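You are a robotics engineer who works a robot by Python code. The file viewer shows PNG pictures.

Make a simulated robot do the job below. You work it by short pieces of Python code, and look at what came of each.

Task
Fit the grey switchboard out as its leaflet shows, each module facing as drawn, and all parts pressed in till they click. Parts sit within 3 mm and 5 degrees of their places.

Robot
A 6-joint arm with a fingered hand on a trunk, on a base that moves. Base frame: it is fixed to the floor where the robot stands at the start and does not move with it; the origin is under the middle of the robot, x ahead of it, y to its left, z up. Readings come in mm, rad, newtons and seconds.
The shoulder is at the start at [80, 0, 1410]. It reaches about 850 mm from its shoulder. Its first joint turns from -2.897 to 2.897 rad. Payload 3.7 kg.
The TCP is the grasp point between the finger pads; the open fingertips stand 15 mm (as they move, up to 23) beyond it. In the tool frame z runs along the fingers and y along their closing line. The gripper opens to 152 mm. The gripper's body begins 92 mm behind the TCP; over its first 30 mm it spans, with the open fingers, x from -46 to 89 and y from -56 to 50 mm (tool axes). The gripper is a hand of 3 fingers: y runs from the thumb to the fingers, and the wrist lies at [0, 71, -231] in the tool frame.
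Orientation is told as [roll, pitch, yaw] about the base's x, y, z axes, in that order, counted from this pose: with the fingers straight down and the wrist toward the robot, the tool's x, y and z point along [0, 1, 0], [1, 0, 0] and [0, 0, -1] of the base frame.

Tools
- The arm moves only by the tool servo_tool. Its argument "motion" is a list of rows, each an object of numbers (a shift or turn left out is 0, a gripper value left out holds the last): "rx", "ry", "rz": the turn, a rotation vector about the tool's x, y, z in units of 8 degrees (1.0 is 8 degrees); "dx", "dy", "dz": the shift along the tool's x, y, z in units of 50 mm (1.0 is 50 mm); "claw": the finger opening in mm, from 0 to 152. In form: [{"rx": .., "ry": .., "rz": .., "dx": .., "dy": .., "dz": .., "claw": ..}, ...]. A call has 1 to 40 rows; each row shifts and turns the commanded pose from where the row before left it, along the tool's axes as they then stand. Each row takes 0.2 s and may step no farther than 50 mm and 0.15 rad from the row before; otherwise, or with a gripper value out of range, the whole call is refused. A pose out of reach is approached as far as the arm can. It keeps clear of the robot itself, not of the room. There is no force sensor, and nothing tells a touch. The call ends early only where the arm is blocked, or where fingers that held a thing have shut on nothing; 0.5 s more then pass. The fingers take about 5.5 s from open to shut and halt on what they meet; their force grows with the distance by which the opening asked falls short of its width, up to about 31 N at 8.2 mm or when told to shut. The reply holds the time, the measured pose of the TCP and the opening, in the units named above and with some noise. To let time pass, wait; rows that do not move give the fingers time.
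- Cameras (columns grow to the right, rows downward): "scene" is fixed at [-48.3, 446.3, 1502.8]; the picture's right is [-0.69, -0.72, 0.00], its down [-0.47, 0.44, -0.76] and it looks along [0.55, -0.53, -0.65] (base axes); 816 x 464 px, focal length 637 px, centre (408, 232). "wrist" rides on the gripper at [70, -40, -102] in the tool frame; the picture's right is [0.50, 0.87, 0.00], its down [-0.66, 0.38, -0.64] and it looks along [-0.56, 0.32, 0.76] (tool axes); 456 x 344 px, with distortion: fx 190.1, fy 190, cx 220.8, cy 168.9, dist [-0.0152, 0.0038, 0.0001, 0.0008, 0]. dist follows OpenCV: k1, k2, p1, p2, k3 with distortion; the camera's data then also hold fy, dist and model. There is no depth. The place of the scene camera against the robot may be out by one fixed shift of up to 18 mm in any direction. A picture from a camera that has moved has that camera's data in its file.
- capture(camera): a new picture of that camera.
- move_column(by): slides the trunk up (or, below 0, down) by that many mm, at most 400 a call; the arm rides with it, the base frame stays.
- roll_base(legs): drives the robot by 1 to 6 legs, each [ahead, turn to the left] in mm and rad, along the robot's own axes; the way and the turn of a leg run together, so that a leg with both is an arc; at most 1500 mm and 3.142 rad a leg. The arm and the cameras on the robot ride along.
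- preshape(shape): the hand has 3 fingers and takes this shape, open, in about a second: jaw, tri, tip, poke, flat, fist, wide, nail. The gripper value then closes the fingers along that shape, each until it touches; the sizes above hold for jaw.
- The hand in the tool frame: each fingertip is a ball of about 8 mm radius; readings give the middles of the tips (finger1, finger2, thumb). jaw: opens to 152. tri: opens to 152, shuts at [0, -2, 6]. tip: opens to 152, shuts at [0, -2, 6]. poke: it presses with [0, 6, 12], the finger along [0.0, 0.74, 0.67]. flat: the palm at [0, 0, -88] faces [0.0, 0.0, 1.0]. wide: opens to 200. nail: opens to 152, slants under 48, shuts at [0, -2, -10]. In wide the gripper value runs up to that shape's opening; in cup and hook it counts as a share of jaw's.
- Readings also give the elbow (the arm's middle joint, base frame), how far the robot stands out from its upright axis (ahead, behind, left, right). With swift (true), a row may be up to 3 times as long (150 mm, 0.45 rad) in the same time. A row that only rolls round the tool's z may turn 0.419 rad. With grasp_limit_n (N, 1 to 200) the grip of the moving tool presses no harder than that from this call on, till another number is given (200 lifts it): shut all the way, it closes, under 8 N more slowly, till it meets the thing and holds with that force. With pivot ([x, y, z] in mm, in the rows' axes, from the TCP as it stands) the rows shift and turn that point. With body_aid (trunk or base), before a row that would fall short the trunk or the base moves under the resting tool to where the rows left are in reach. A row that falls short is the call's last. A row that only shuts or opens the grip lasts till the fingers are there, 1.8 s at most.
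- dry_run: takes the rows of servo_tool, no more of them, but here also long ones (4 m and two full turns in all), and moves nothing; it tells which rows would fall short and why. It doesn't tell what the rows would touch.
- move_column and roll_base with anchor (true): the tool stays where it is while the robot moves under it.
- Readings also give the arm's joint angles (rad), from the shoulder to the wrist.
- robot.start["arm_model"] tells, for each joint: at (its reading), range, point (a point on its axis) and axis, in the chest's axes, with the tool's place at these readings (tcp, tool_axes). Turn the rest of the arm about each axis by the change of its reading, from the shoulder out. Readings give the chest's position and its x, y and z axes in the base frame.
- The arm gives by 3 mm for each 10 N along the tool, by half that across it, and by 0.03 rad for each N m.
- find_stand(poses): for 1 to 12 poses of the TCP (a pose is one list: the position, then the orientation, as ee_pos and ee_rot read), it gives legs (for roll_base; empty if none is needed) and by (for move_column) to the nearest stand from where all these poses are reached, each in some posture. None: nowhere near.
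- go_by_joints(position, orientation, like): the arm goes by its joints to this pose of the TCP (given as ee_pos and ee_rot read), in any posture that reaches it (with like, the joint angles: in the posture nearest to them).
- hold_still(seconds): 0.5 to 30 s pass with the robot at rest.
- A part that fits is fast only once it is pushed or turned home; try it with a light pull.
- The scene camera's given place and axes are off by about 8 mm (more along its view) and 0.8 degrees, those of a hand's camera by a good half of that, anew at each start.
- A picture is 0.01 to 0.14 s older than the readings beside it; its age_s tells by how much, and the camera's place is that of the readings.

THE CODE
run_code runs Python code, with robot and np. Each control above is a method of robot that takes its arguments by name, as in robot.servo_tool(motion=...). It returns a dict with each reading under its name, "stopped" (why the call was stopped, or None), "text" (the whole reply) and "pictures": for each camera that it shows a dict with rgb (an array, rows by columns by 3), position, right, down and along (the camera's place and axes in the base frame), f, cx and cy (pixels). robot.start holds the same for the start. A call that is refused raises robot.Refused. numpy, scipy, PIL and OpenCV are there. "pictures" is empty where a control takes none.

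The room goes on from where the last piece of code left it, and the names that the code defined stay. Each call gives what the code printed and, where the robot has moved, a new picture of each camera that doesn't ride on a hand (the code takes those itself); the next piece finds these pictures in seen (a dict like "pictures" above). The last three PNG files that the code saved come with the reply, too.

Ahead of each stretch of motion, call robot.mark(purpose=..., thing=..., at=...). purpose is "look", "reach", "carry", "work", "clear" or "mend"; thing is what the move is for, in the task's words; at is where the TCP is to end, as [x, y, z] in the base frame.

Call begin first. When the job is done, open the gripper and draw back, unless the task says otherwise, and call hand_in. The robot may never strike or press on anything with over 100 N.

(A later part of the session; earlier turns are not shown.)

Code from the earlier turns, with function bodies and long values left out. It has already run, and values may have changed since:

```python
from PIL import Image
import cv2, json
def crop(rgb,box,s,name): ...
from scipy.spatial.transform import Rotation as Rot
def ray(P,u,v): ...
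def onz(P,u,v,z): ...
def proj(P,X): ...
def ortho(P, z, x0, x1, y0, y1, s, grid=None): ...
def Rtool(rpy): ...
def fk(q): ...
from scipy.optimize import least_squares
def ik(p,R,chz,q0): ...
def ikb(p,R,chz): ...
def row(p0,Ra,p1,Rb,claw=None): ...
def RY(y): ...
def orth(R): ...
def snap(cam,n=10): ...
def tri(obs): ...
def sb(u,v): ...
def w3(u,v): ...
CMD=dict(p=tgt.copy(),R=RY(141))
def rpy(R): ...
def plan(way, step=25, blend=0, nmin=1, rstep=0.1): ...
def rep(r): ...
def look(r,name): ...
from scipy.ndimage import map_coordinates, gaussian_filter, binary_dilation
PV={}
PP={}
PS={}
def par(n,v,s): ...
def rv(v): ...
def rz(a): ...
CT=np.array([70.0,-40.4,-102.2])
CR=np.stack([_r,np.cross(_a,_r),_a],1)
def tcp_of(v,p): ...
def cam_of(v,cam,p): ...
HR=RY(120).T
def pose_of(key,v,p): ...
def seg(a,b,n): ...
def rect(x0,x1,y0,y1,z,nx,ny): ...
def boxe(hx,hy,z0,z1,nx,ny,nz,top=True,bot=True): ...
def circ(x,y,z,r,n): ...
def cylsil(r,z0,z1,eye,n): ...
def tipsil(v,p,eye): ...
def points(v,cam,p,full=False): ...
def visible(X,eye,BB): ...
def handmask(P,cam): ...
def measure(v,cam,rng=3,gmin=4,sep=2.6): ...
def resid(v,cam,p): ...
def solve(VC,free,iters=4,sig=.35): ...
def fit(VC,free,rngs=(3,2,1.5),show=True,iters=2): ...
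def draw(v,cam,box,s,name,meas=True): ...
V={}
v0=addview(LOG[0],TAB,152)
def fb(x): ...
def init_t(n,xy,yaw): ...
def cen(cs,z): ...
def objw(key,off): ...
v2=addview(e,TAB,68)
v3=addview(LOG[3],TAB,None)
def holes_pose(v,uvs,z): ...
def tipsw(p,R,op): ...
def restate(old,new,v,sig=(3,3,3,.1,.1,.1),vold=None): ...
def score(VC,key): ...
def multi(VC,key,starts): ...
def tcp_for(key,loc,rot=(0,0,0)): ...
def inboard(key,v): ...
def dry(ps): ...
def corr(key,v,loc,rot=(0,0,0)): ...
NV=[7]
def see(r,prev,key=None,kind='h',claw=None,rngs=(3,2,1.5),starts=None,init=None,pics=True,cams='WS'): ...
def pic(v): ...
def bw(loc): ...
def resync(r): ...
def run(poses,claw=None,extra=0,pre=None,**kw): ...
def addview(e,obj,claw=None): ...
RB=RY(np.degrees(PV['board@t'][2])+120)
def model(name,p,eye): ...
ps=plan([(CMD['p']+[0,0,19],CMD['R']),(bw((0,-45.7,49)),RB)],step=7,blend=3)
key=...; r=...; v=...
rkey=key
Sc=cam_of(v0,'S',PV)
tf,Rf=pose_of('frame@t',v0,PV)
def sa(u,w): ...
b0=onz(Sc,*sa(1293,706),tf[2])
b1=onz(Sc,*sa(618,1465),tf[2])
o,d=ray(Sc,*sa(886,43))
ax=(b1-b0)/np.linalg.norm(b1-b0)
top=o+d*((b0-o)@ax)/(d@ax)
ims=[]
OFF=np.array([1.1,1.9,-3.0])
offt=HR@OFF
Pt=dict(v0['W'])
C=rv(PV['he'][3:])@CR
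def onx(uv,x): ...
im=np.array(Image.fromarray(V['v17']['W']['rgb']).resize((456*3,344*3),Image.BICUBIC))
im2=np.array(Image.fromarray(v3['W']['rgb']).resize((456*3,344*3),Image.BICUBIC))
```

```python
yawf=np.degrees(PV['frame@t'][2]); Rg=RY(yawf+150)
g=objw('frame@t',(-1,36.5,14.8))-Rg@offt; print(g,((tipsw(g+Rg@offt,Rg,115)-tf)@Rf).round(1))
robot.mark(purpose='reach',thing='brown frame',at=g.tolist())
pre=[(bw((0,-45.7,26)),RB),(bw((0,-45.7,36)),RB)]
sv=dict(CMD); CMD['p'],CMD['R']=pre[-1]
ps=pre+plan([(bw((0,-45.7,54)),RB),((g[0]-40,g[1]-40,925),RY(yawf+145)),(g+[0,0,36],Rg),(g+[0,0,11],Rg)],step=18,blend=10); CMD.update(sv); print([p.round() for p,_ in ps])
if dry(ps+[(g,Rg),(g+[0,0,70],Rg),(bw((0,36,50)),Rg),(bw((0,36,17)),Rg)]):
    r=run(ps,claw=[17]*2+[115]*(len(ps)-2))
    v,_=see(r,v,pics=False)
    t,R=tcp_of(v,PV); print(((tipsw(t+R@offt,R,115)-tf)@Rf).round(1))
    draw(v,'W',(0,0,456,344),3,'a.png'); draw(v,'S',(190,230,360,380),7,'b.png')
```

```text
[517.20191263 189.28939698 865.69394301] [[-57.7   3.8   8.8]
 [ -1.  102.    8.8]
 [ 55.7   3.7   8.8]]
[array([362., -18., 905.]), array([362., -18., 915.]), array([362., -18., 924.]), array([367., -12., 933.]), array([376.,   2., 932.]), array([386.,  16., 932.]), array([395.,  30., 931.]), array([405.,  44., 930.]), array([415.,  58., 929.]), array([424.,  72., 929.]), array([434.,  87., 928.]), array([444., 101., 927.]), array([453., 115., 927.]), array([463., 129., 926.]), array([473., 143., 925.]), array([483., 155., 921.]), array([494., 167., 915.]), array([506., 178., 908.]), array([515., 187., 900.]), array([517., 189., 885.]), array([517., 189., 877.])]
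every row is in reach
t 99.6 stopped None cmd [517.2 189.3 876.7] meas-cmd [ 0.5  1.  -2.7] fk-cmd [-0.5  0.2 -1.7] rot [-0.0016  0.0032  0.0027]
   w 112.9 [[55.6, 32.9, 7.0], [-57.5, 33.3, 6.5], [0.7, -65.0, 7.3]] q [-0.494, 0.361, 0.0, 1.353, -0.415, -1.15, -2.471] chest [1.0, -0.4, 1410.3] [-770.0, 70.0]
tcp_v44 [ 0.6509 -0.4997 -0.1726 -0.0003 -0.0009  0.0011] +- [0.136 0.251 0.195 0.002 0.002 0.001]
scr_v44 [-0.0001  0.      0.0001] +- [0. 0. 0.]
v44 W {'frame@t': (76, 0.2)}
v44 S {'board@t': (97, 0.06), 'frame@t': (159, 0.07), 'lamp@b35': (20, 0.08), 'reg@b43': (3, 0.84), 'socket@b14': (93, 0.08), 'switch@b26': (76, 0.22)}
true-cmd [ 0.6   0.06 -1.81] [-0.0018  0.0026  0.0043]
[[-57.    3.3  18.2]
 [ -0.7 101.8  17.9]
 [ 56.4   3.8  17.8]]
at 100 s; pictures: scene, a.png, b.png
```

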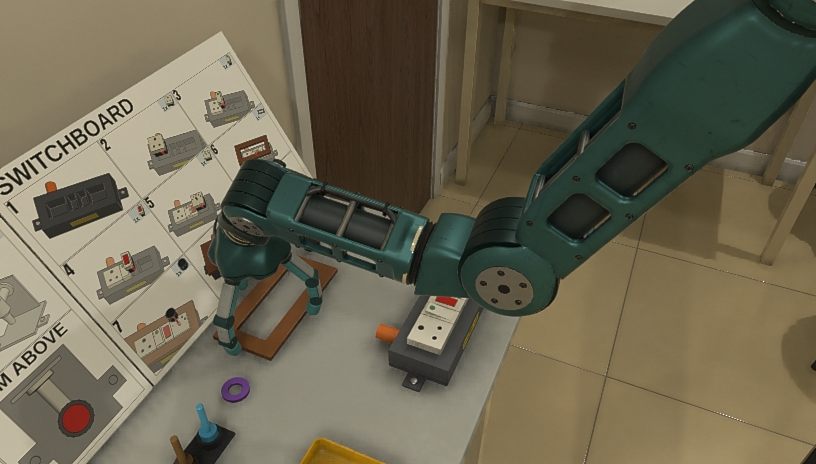

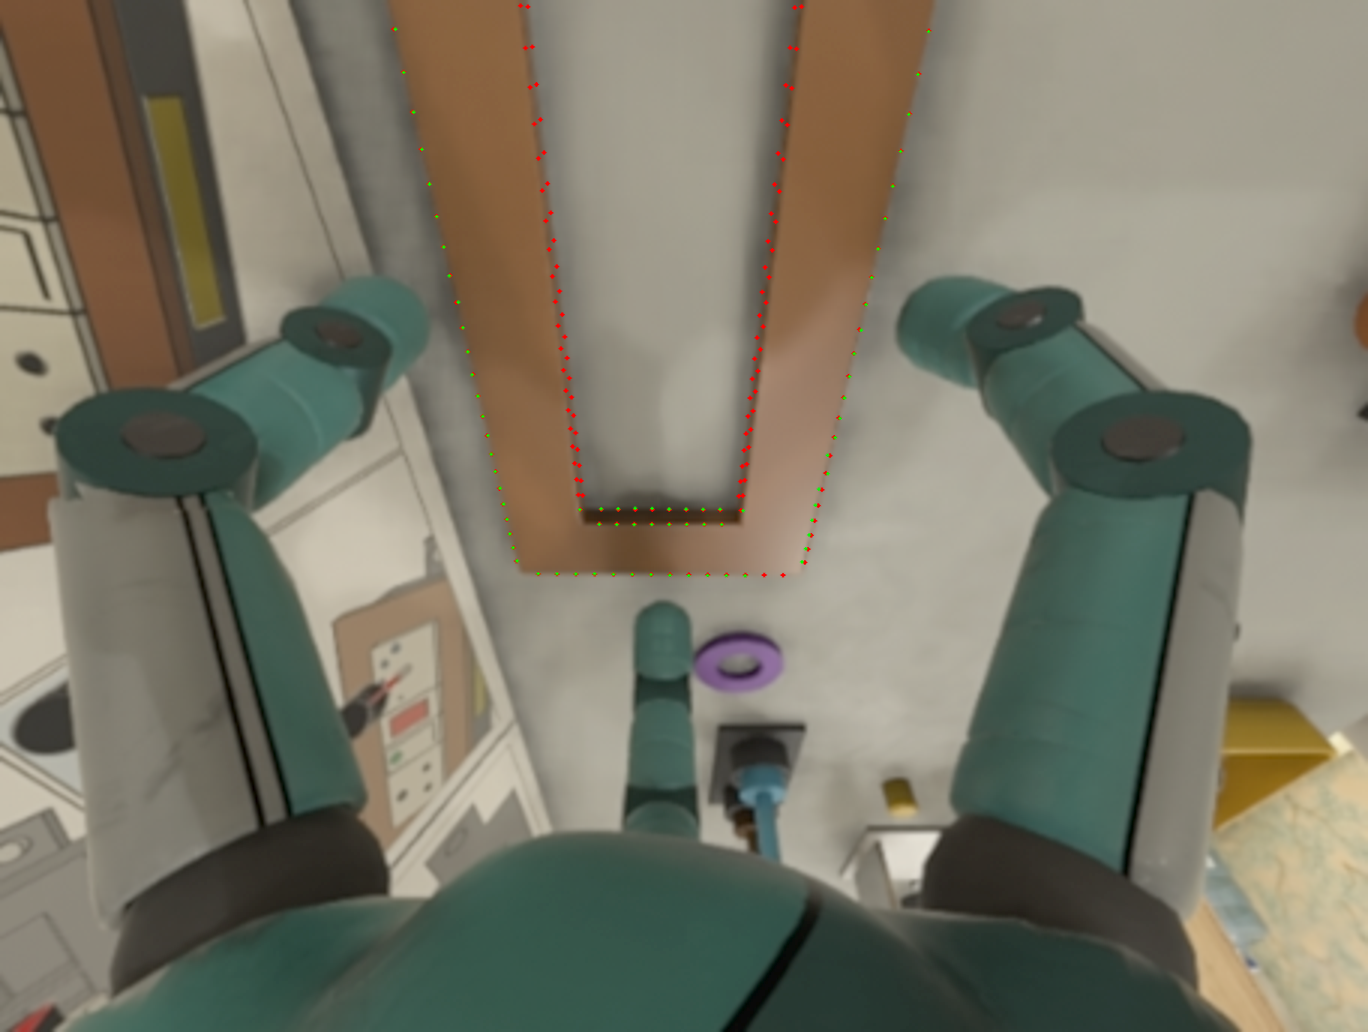

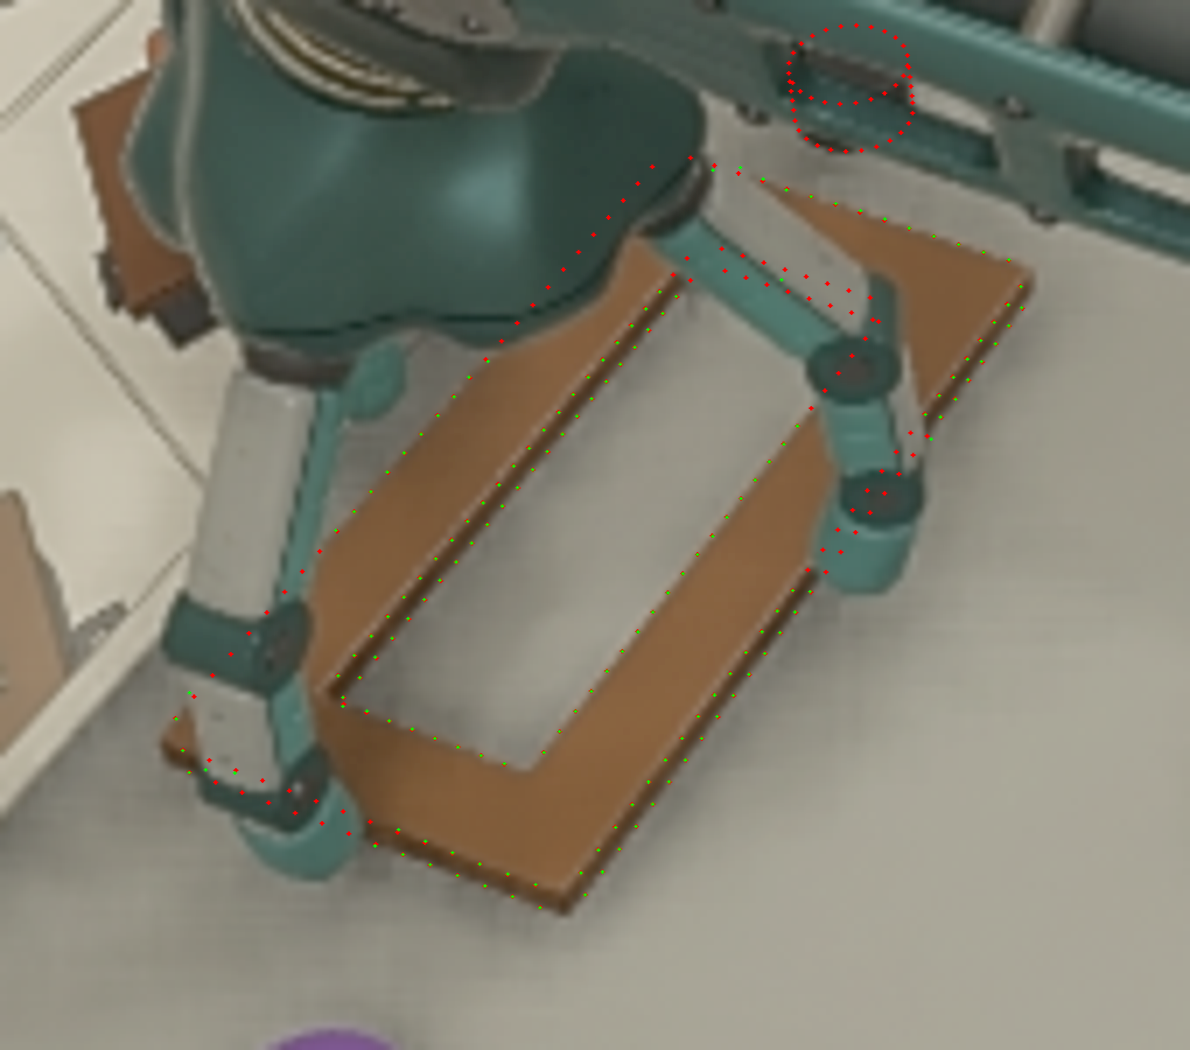

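```python
g2=g+Rf@np.array([-.4,0,.2])
r=run([(g2+[0,0,z],Rg) for z in (7.5,4,1.5,0)],extra=1)
v,_=see(r,v,pics=False)
t,R=tcp_of(v,PV); tp=((tipsw(t+R@offt,R,115)-tf)@Rf).round(1); print(tp)
if tp[:,2].mean()<9.8 and len(v['mW']['i'])>60:
    r=run([],claw=0,extra=1,grasp_limit_n=8)
    v,key=see(r,v,'frame@t',starts=[(0,0,0),(1.5,-1.5,0),(-1.5,-1.5,0)],pics=False)
    t,R=pose_of(key,v,PV); print('frame moved',Rf.T@(t-tf),Rot.from_matrix(Rf.T@R).as_rotvec())
draw(v,'W',(0,0,456,344),3,'a.png'); draw(v,'S',(190,230,360,380),7,'b.png')
```

```text
t 100.6 stopped None cmd [516.8 189.1 865.9] meas-cmd [0.1 0.8 0.1] fk-cmd [0.3 1.6 0.1] rot [-0.0009  0.0011  0.0027]
   w 115.0 [[54.9, 33.6, 5.7], [-57.5, 33.3, 6.5], [-0.2, -64.9, 6.4]] q [-0.496, 0.361, 0.0, 1.318, -0.424, -1.115, -2.45] chest [0.9, -0.6, 1410.3] [-770.0, 70.0]
tcp_v45 [ 0.8246 -0.4481 -0.3657  0.0005  0.0001  0.002 ] +- [0.094 0.182 0.14  0.001 0.001 0.001]
scr_v45 [-0.0001  0.      0.0001] +- [0. 0. 0.]
v45 W {'frame@t': (82, 0.27)}
v45 S {'board@t': (96, 0.07), 'frame@t': (160, 0.07), 'lamp@b35': (16, 0.09), 'socket@b14': (93, 0.08), 'switch@b26': (76, 0.23)}
true-cmd [ 0.94  0.21 -0.3 ] [0.0005 0.0003 0.0036]
[[-57.1   3.4   8.7]
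 [ -0.7 101.8   8.7]
 [ 56.4   3.8   8.7]]
t 102.1 stopped None cmd [516.8 189.1 865.9] meas-cmd [0.1 1.  0.5] fk-cmd [0.3 1.4 0.1] rot [-0.001   0.0001  0.0027]
   w 100.8 [[50.2, 29.2, 5.9], [-49.8, 29.2, 6.0], [-0.2, -59.9, 7.1]] q [-0.496, 0.361, 0.0, 1.318, -0.424, -1.115, -2.452] chest [0.6, -0.4, 1410.3] [-770.0, 70.0]
score 168.76812928960862
tcp_v46 [ 0.5153 -0.3568  0.3604  0.0002  0.0001  0.0012] +- [0.318 0.265 0.374 0.001 0.001 0.001]
scr_v46 [-0.0001 -0.      0.    ] +- [0. 0. 0.]
frame@h46 [-17.0747 -31.0914 -17.973   -0.0019   0.0013  -0.5266] +- [0.118 0.18  0.153 0.002 0.003 0.001]
v46 W {'frame@h46': (76, 0.22)}
v46 S {'board@t': (94, 0.05), 'frame@h46': (154, 0.08), 'lamp@b35': (16, 0.08), 'socket@b14': (93, 0.08), 'switch@b26': (76, 0.23)}
true-cmd [0.62 0.29 0.53] [-0.0001  0.0001  0.0032]
in board [225.319  48.803 -30.736] [-0.002  0.001 -0.   ]
frame moved [ 0.15544876 -1.13023598  0.55828401] [-0.0021983   0.00090805  0.0002181 ]
at 102 s; pictures: scene, a.png, b.png
```

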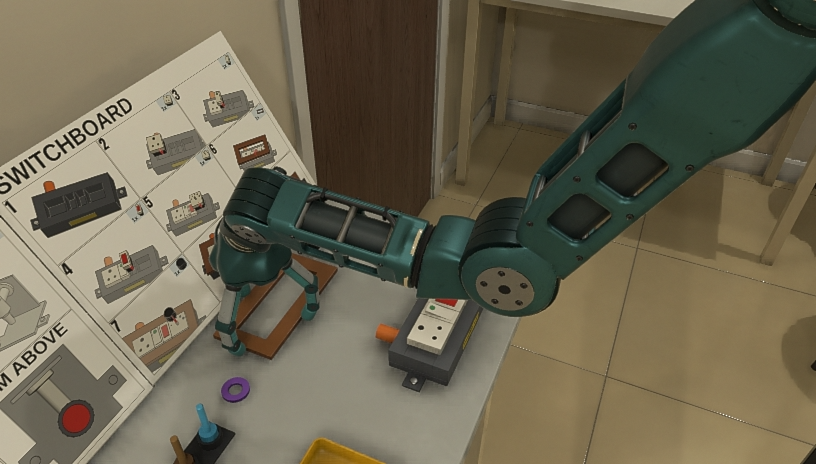

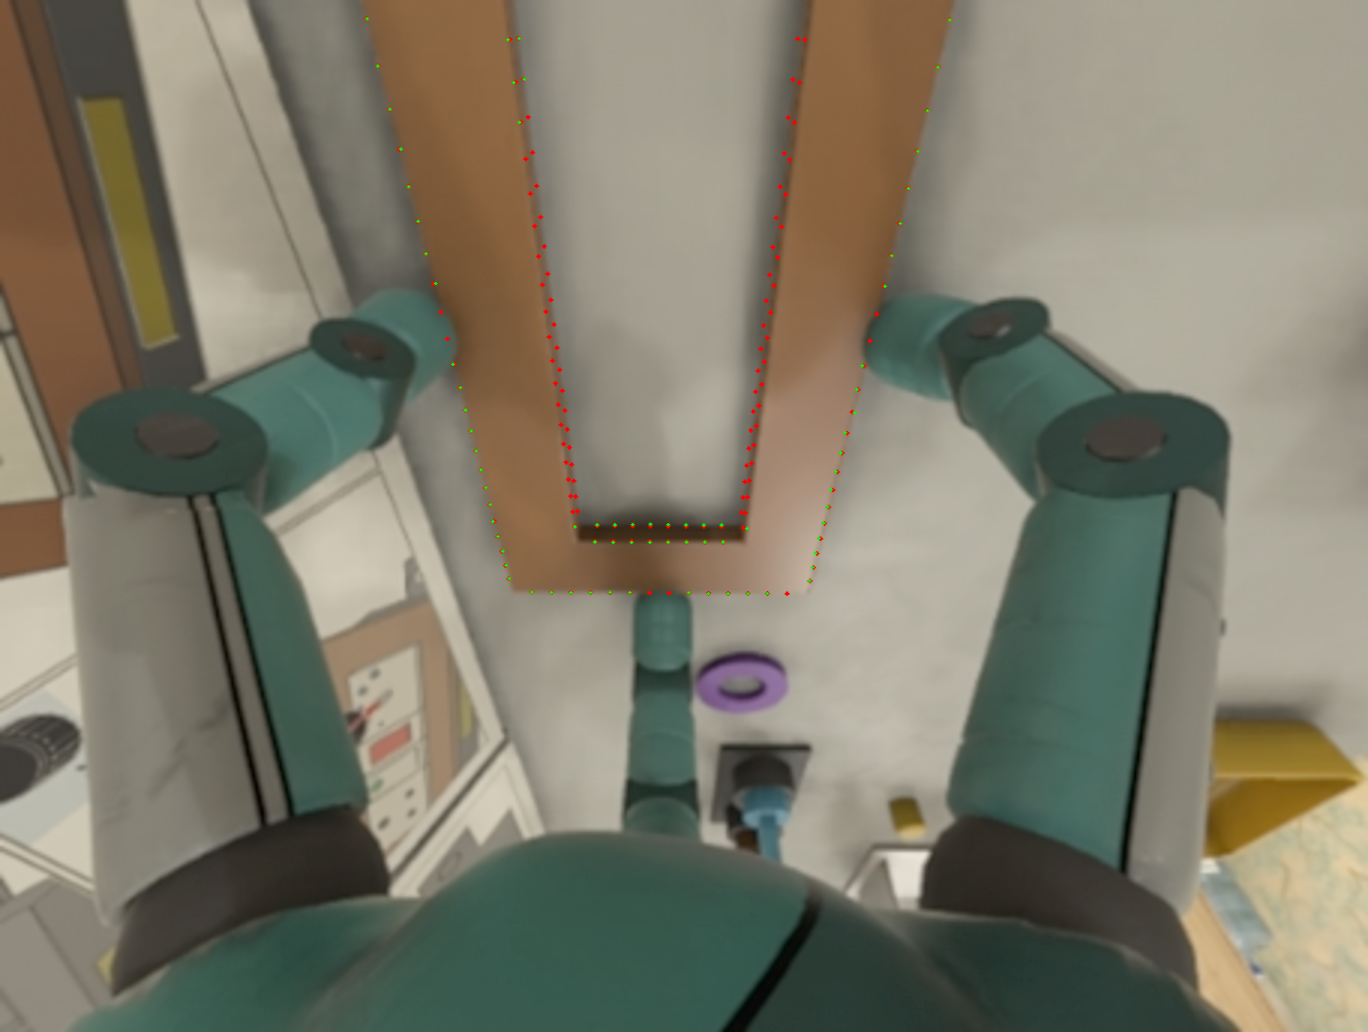

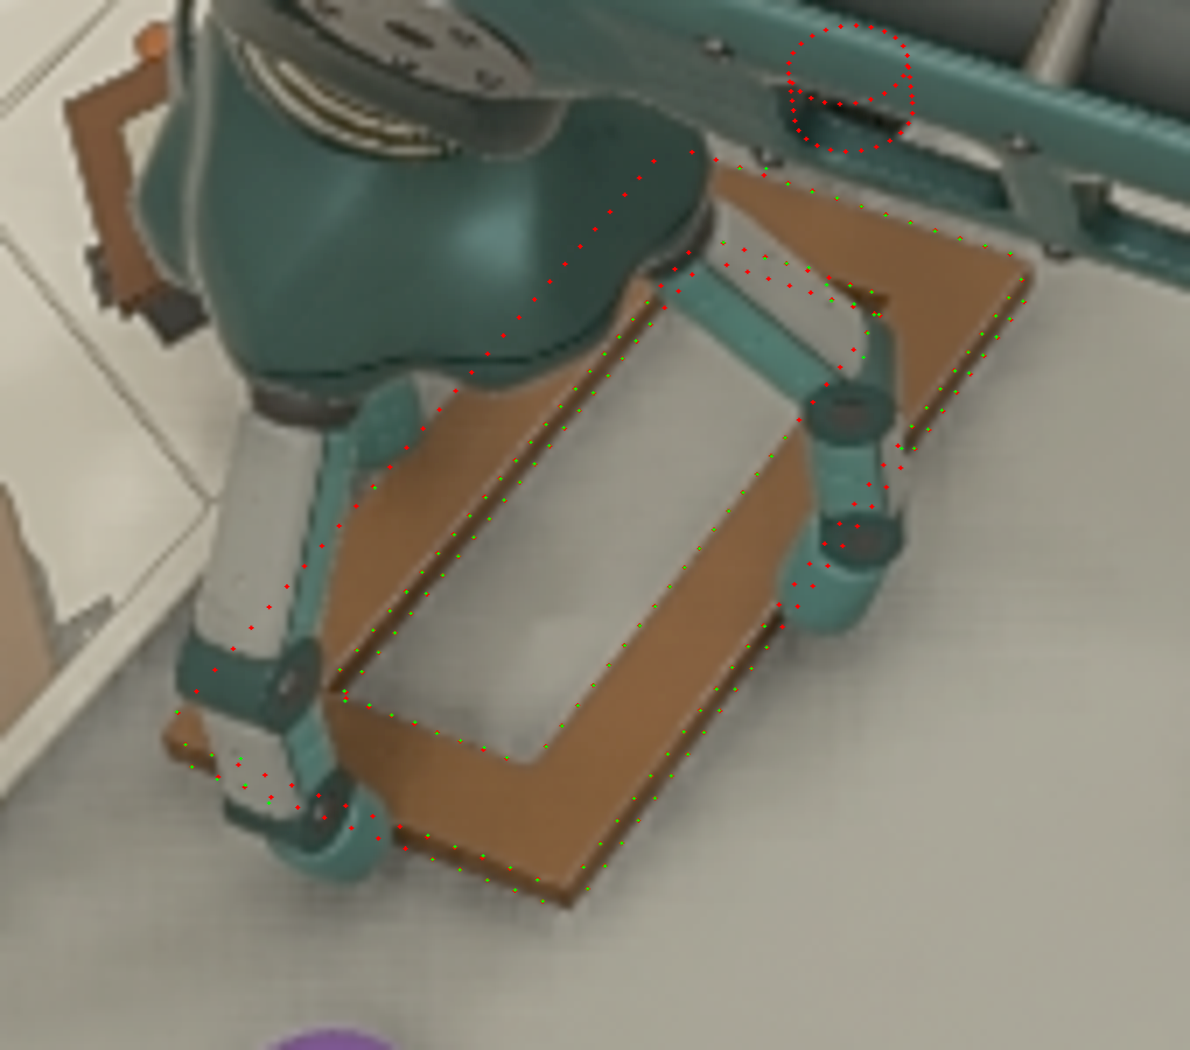

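```python
p1,R1=tcp_for(key,(0,0,5))
robot.mark(purpose='carry',thing='brown frame',at=p1.tolist())
h0=PV[key].copy()
r=run([(g2+Rf@np.array([x,0,z]),Rg) for x,z in ((0,2),(0,6),(-.5,12),(-2,17))])
v,key=see(r,v,key,starts=[(0,0,0),(0,0,1.5),(0,0,-1.5)],pics=False); print((PV[key]-h0).round(3))
draw(v,'W',(0,0,456,344),3,'a.png'); draw(v,'S',(190,230,360,380),7,'b.png')
```

```text
t 103.3 stopped stopped in row 4: the held thing left the tool; the commanded pose is now the measured one cmd [515.  188.3 882.9] meas-cmd [ 0.5 -0.1 -0.2] fk-cmd [ 0.2 -0.1 -1.1] rot [-0.0009  0.0011  0.0027]
   w 61.5 [[28.9, 15.8, 3.6], [-30.0, 16.7, 3.7], [-0.4, -37.6, 4.9]] q [-0.494, 0.354, 0.0, 1.389, -0.412, -1.175, -2.482] chest [0.8, -0.5, 1410.3] [-770.0, 70.0]
!!! RESYNC [515.3 188.2 882.7]
score 102.49011810924934
tcp_v47 [-0.0913  0.2877 -0.2862  0.0002 -0.0002 -0.001 ] +- [0.309 0.295 0.404 0.001 0.001 0.001]
scr_v47 [-0.0001 -0.     -0.    ] +- [0. 0. 0.]
frame@h47 [-16.2939 -28.2255 -17.5374  -0.0394  -0.0486  -0.5326] +- [0.243 0.234 0.374 0.003 0.004 0.002]
v47 W {'board@t': (2, 1.0), 'frame@h47': (23, 0.19)}
v47 S {'board@t': (97, 0.06), 'frame@h47': (151, 0.16), 'knob@t': (2, 0.14), 'lamp@b35': (21, 0.09), 'reg@b43': (1, 1.39), 'socket@b14': (93, 0.07), 'switch@b26': (76, 0.22)}
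true-cmd [-0.1   0.29 -0.58] [ 0.0002 -0.0002 -0.001 ]
in board [222.095  51.71  -14.559] [-0.026 -0.055 -0.008]
[ 0.781  2.866  0.436 -0.038 -0.05  -0.006]
at 104 s; pictures: scene, a.png, b.png
```

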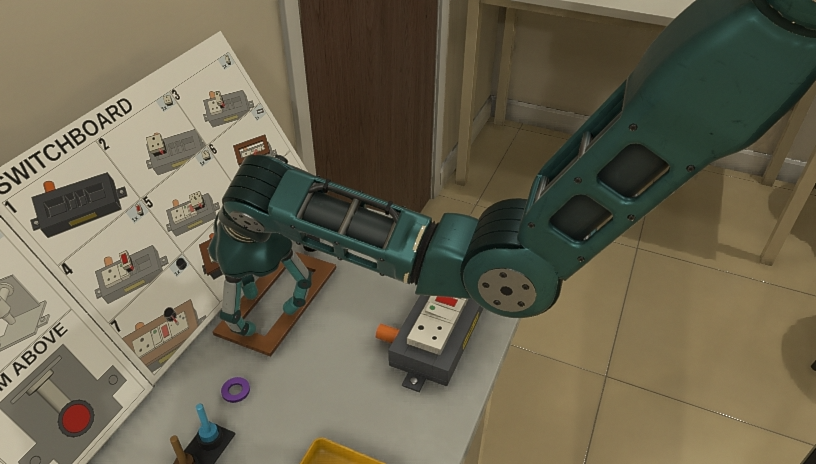

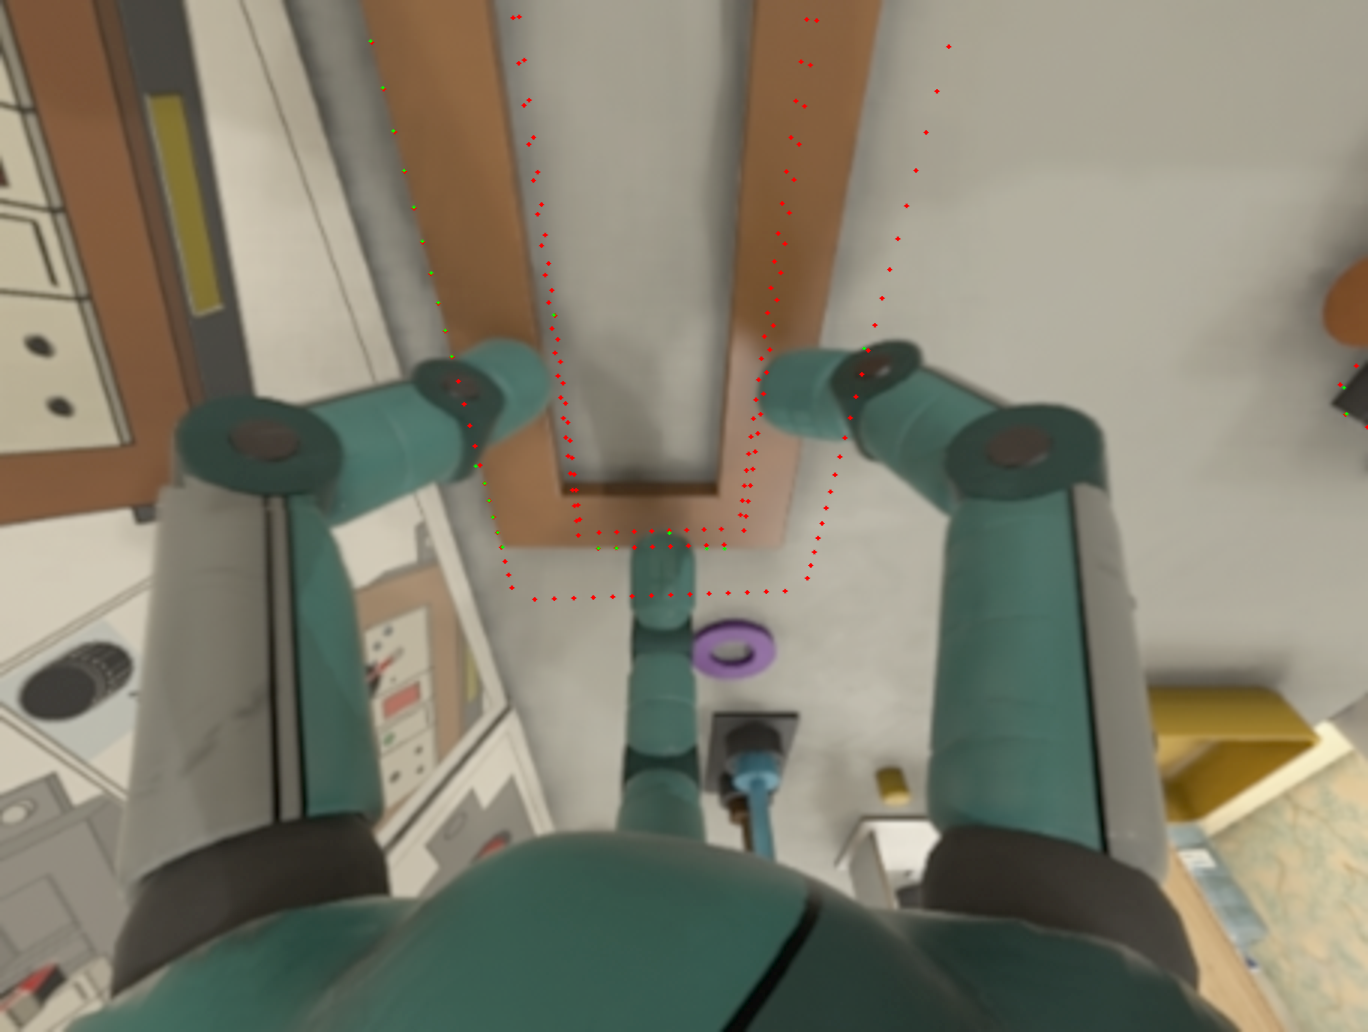

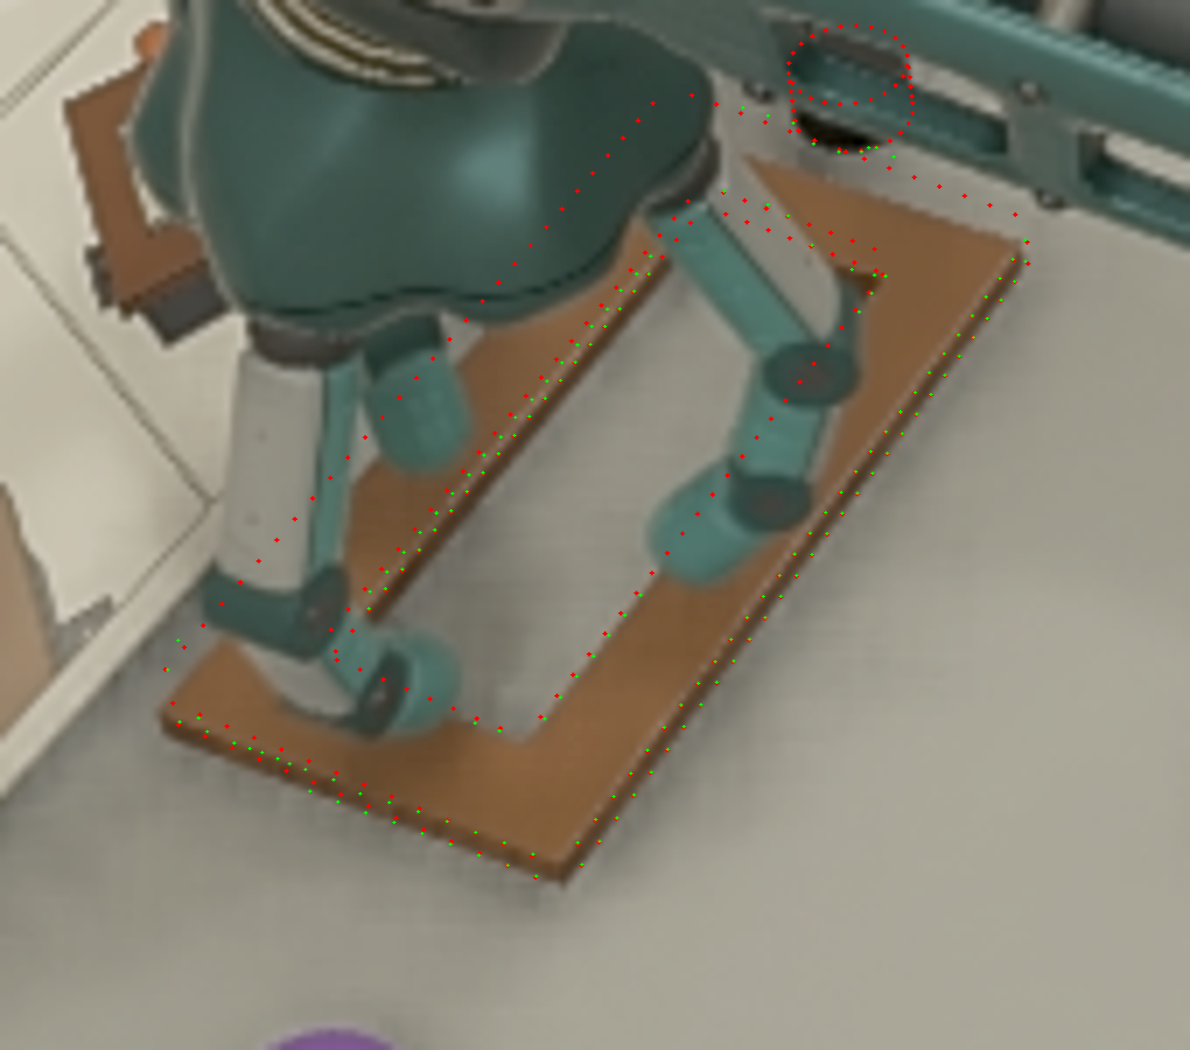

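```python
par('frame@t2',PV['frame@t']+np.r_[(Rf@[3.5,-5,0])[:2],0],[20,20,.3])
v['obj']=['frame@t2' if k==key else k for k in v['obj']]; PV['tcp_v47'][:]=0
multi([(v,'W'),(v,'S')],'frame@t2',[(0,0),(2,0),(-2,0),(0,2),(0,-2)])
fit([(v,'W'),(v,'S')],['frame@t2','tcp_v47'],(2,1.5))
t2,R2=pose_of('frame@t2',v,PV); print('moved',Rf.T@(t2-tf),np.degrees(PV['frame@t2'][2]-PV['frame@t'][2]))
# straight edges, in frame coordinates: leaflet foot (x0,x1,z) and table's right edge (y0,y1)
def edgefit(fn,x0,views,rng=4):
    x=np.array(x0,float)
    for it in range(3):
        obs=[]
        for P,ts in views:
            a,b=fn(x); X=a+(b-a)*np.array(ts)[:,None]; uv=proj(P,X); tt=proj(P,X+(b-a)*1e-4)-uv; tt/=np.linalg.norm(tt,axis=1)[:,None]; n=np.c_[-tt[:,1],tt[:,0]]
            s=np.arange(-rng,rng+.01,.1); G=uv[:,None]+s[None,:,None]*n[:,None]
            pr=map_coordinates(P['f32'].mean(2),[G[...,1],G[...,0]],order=3,mode='nearest'); gg=np.abs(pr[:,10:]-pr[:,:-10]); d=s[5:-5][gg.argmax(1)]
            obs.append((P,ts,uv+d[:,None]*n,n))
        def f(x):
            a,b=fn(x); return np.concatenate([((proj(P,a+(b-a)*np.array(ts)[:,None])-m)*n).sum(1) for P,ts,m,n in obs])
        s_=least_squares(f,x,loss='cauchy',f_scale=.3); x=s_.x
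    return x,np.median(np.abs(s_.fun))
Sc=cam_of(v0,'S',PV)
print('leaflet foot',edgefit(lambda x:(tf+Rf@[x[0],-200,x[2]],tf+Rf@[x[1],180,x[2]]),[63,63,2],[(Sc,np.linspace(0,1,40)),(cam_of(v,'W',PV),np.r_[np.linspace(.41,.55,15),np.linspace(.75,.95,10)])],3))
print([Rf.T@(onz(Sc,*u,tf[2])-tf) for u in (sb(1408,272),sb(540,24))])
print('table edge',edgefit(lambda x:(tf+Rf@[-280,x[0],0],tf+Rf@[40,x[1],0]),[-240,-240],[(Sc,np.linspace(0.05,1,40)),(cam_of(V['v17'],'W',PV),np.linspace(.55,.75,15))],4))
draw(v,'W',(0,0,456,344),3,'a.png')
```

```text
score 153.6516438454701
frame@t2 [538.14 154.79   0.41] +- [0.062 0.089 0.001]
tcp_v47 [ 0.7018  0.157  -1.1671  0.     -0.0002 -0.    ] +- [0.118 0.191 0.14  0.001 0.001 0.001]
v47 W {'board@t': (2, 0.43), 'frame@t2': (66, 0.17)}
v47 S {'board@t': (97, 0.06), 'frame@t2': (163, 0.09), 'knob@t': (6, 0.07), 'lamp@b35': (21, 0.09), 'reg@b43': (1, 1.39), 'socket@b14': (93, 0.07), 'switch@b26': (76, 0.22)}
moved [ 4.71326015 -5.64282083  0.        ] 0.32360830166820126
leaflet foot (array([71.20412995, 71.78884617, -9.05362067]), np.float64(0.08800647813381977))
[array([-313.69084805, -241.98915678,    0.        ]), array([  61.53912567, -241.56780055,    0.        ])]
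table edge (array([-242.35663239, -243.66208491]), np.float64(0.29723518066061416))
at 104 s; pictures: a.png
```

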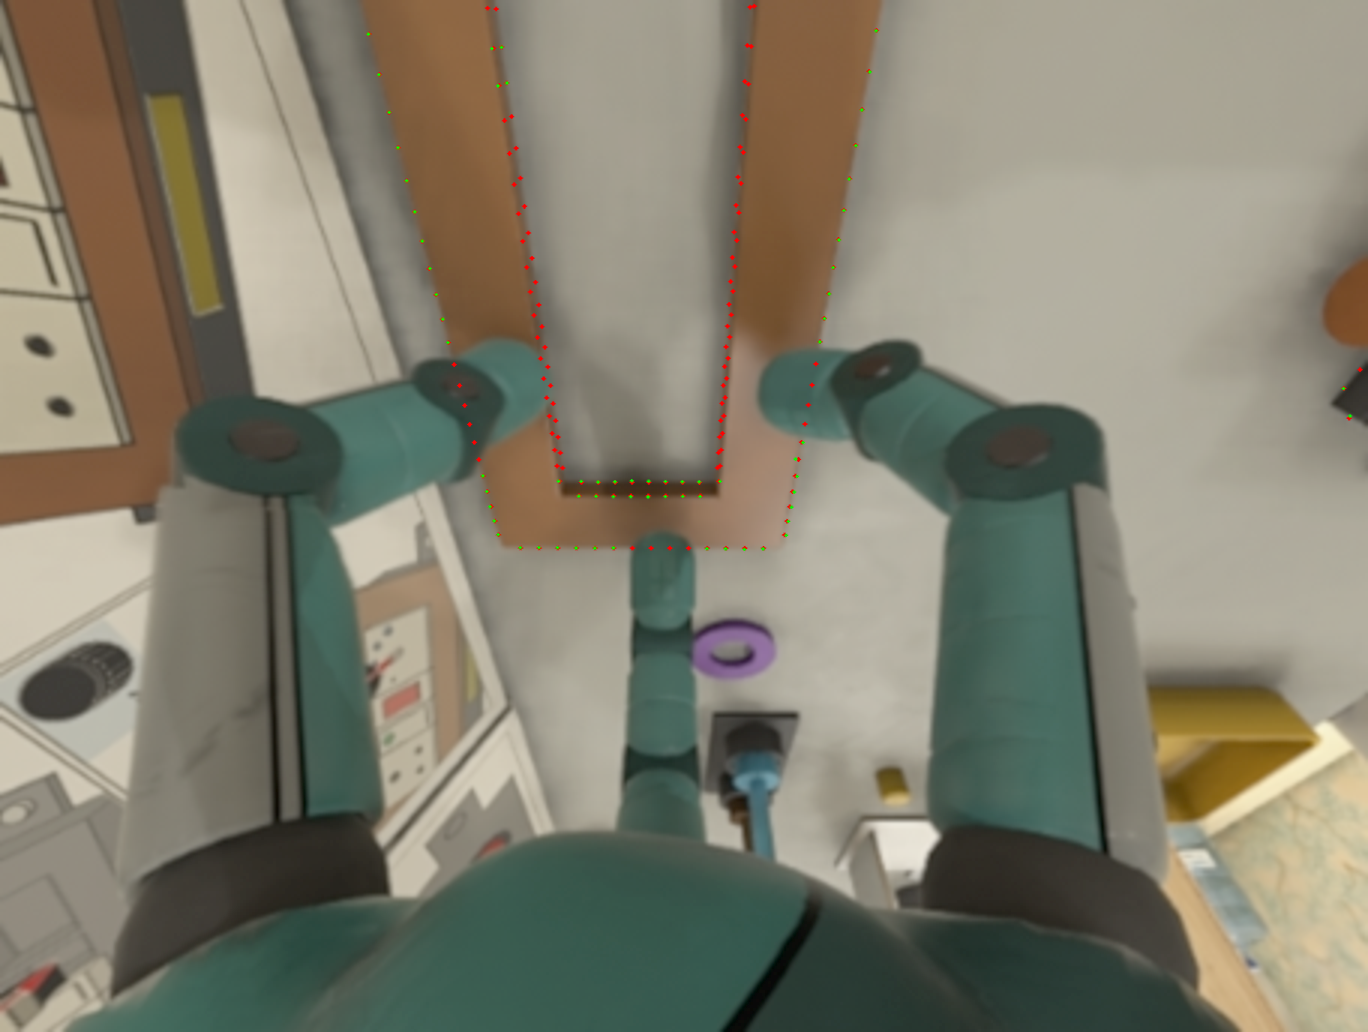

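```python
def fw(x,y,z=0): return tf+Rf@np.array([x,y,z],float)
Rd=RY(np.degrees(PV['frame@t2'][2])+150)
c=objw('frame@t2',(0,39,0))-Rd@offt; c[2]=870.0
robot.mark(purpose='mend',thing='brown frame',at=(c+Rf@[-67,-218,0]).tolist())
r=run([(c+[0,0,z],Rd) for z in (9,5,2.5,0)],claw=60,extra=1)
if not r['stopped']:
    ps=plan([(c+Rf@[-30,0,0],Rd)],step=8)
    r=run(ps,claw=60)
    n=f'v{NV[0]}';NV[0]+=1
    par('frame@t3',PV['frame@t2'],[20,20,.3])
    v=addview(look(r,n),['frame@t3' if k=='frame@t2' else k for k in v['obj']])
    multi([(v,'W'),(v,'S')],'frame@t3',[(Rf@[x,0,0])[:2] for x in (0,-10,-20,-24,-27,-30)])
    fit([(v,'W'),(v,'S')],['frame@t3','tcp_'+n],(2,1.5))
    t3,R3=pose_of('frame@t3',v,PV); print('at',Rf.T@(t3-tf),np.degrees(PV['frame@t3'][2]-PV['frame@t'][2]))
    draw(v,'W',(0,0,456,344),3,'a.png')
```

```text
t 105.0 stopped None cmd [523.5 188.6 870. ] meas-cmd [-0.7  0.6  3.1] fk-cmd [1.2 0.7 3.2] rot [-0.0009  0.0011 -0.0029]
   w 60.7 [[32.8, 19.3, 5.8], [-32.0, 19.2, 5.4], [-0.2, -38.2, 6.0]] q [-0.485, 0.382, 0.0, 1.312, -0.415, -1.126, -2.47] chest [-2.1, -0.8, 1409.9] [-770.0, 70.0]
t 106.5 stopped None cmd [495.9 176.8 870. ] meas-cmd [2.5 0.5 4.1] fk-cmd [2.7 0.8 3.2] rot [ 0.0029 -0.0013 -0.0029]
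   w 58.5 [[31.2, 18.2, 5.2], [-32.0, 19.2, 5.4], [-0.2, -38.2, 6.0]] q [-0.489, 0.288, 0.0, 1.457, -0.408, -1.171, -2.485] chest [-1.8, -0.8, 1409.8] [-770.0, 70.0]
score 96.75571642501957
frame@t3 [521.35 148.71   0.43] +- [0.072 0.092 0.001]
tcp_v48 [ 0.4684  0.1253 -0.4791 -0.0012  0.0002 -0.0012] +- [0.126 0.167 0.117 0.002 0.002 0.001]
v48 W {'board@t': (6, 0.5), 'frame@t3': (80, 0.15)}
v48 S {'board@t': (94, 0.07), 'frame@t3': (130, 0.08), 'knob@t': (7, 0.68), 'lamp@b35': (10, 0.06), 'reg@b43': (2, 1.19), 'socket@b14': (93, 0.08), 'switch@b26': (76, 0.23)}
at [-13.1129085   -4.65221252   0.        ] 1.367179985904928
at 106 s; pictures: scene, a.png
```

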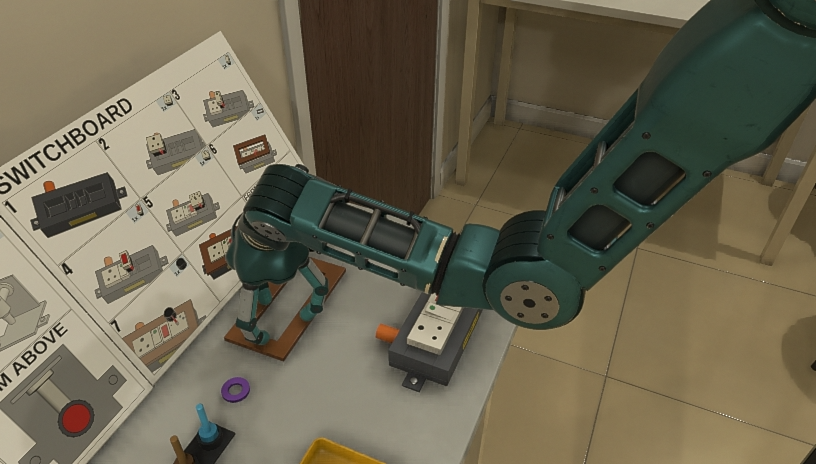

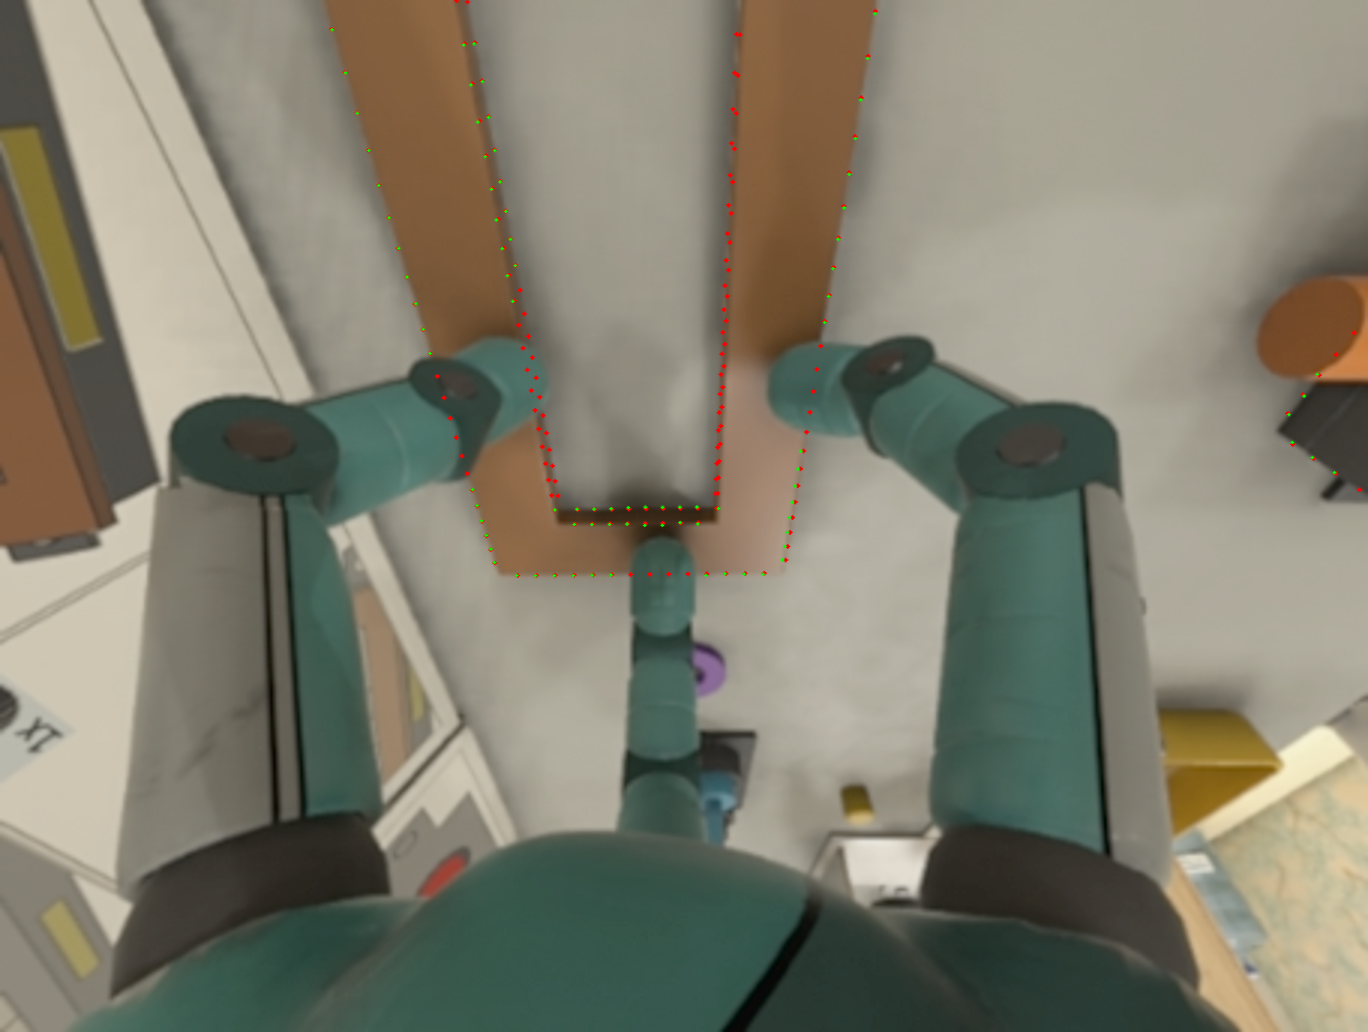

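```python
yawf=np.degrees(PV['frame@t3'][2]); Rg=RY(yawf+90)
g=objw('frame@t3',(0,-40.2,15.2))-Rg@offt; print(g,((tipsw(g+Rg@offt,Rg,118)-tf)@Rf).round(1))
robot.mark(purpose='mend',thing='brown frame',at=g.tolist())
up=CMD['p']+Rf@[2,0,0]; up[2]=880
pre=[(up-[0,0,5],CMD['R']),(up,CMD['R'])]
sv=dict(CMD); CMD['p']=up
ps=pre+plan([((g[0],g[1],880),Rg)],step=18,rstep=.095)+[(g+[0,0,10],Rg)]; CMD.update(sv); print(len(ps))
Rb90=RY(np.degrees(PV['board@t'][2])+90)
if dry(ps+[(g,Rg),(g+[0,0,45],Rg),(g*.7+.3*bw((0,-40,0))+[0,0,58],Rg),(bw((0,-40,48)),Rb90),(bw((0,-40,17)),Rb90)]):
    r=run(ps,claw=[60]*2+[118]*(len(ps)-2))
    v,_=see(r,v,pics=False)
    t,R=tcp_of(v,PV); print(((tipsw(t+R@offt,R,118)-t3)@R3).round(1))
    draw(v,'W',(0,0,456,344),3,'a.png'); draw(v,'S',(200,210,380,380),7,'b.png')
```

```text
[536.72686876 110.33182031 866.09394301] [[ -71.   -12.7    9.2]
 [  45.1  -10.     9.2]
 [ -10.6 -111.8    9.2]]
15
every row is in reach
t 109.9 stopped None cmd [536.7 110.3 876.1] meas-cmd [-1.   0.6 -0.6] fk-cmd [ 0.1  0.3 -0.9] rot [ 0.0026 -0.0032  0.0001]
   w 117.0 [[57.8, 32.4, 6.3], [-58.1, 33.0, 5.9], [0.2, -67.0, 6.5]] q [-0.387, 0.513, 0.0, 1.1, -0.695, -1.574, -1.627] chest [-0.3, 1.0, 1410.3] [-770.0, 70.0]
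tcp_v49 [-0.7079  0.2842 -0.3711  0.0009  0.0003 -0.0019] +- [0.1   0.09  0.155 0.001 0.001 0.001]
scr_v49 [-0.     -0.      0.0001] +- [0. 0. 0.]
v49 W {'frame@t3': (134, 0.08), 'knob@t': (7, 0.36)}
v49 S {'board@t': (135, 0.09), 'frame@t3': (208, 0.09), 'knob@t': (8, 1.0), 'lamp@b35': (27, 0.12), 'reg@b43': (80, 0.15), 'socket@b14': (93, 0.09), 'switch@b26': (76, 0.24)}
true-cmd [-0.95  0.51 -0.78] [ 0.0027 -0.0014 -0.0016]
[[ -58.6   -5.7   18.4]
 [  57.4   -5.9   18.6]
 [  -0.7 -106.3   18.3]]
at 110 s; pictures: scene, a.png, b.png
```

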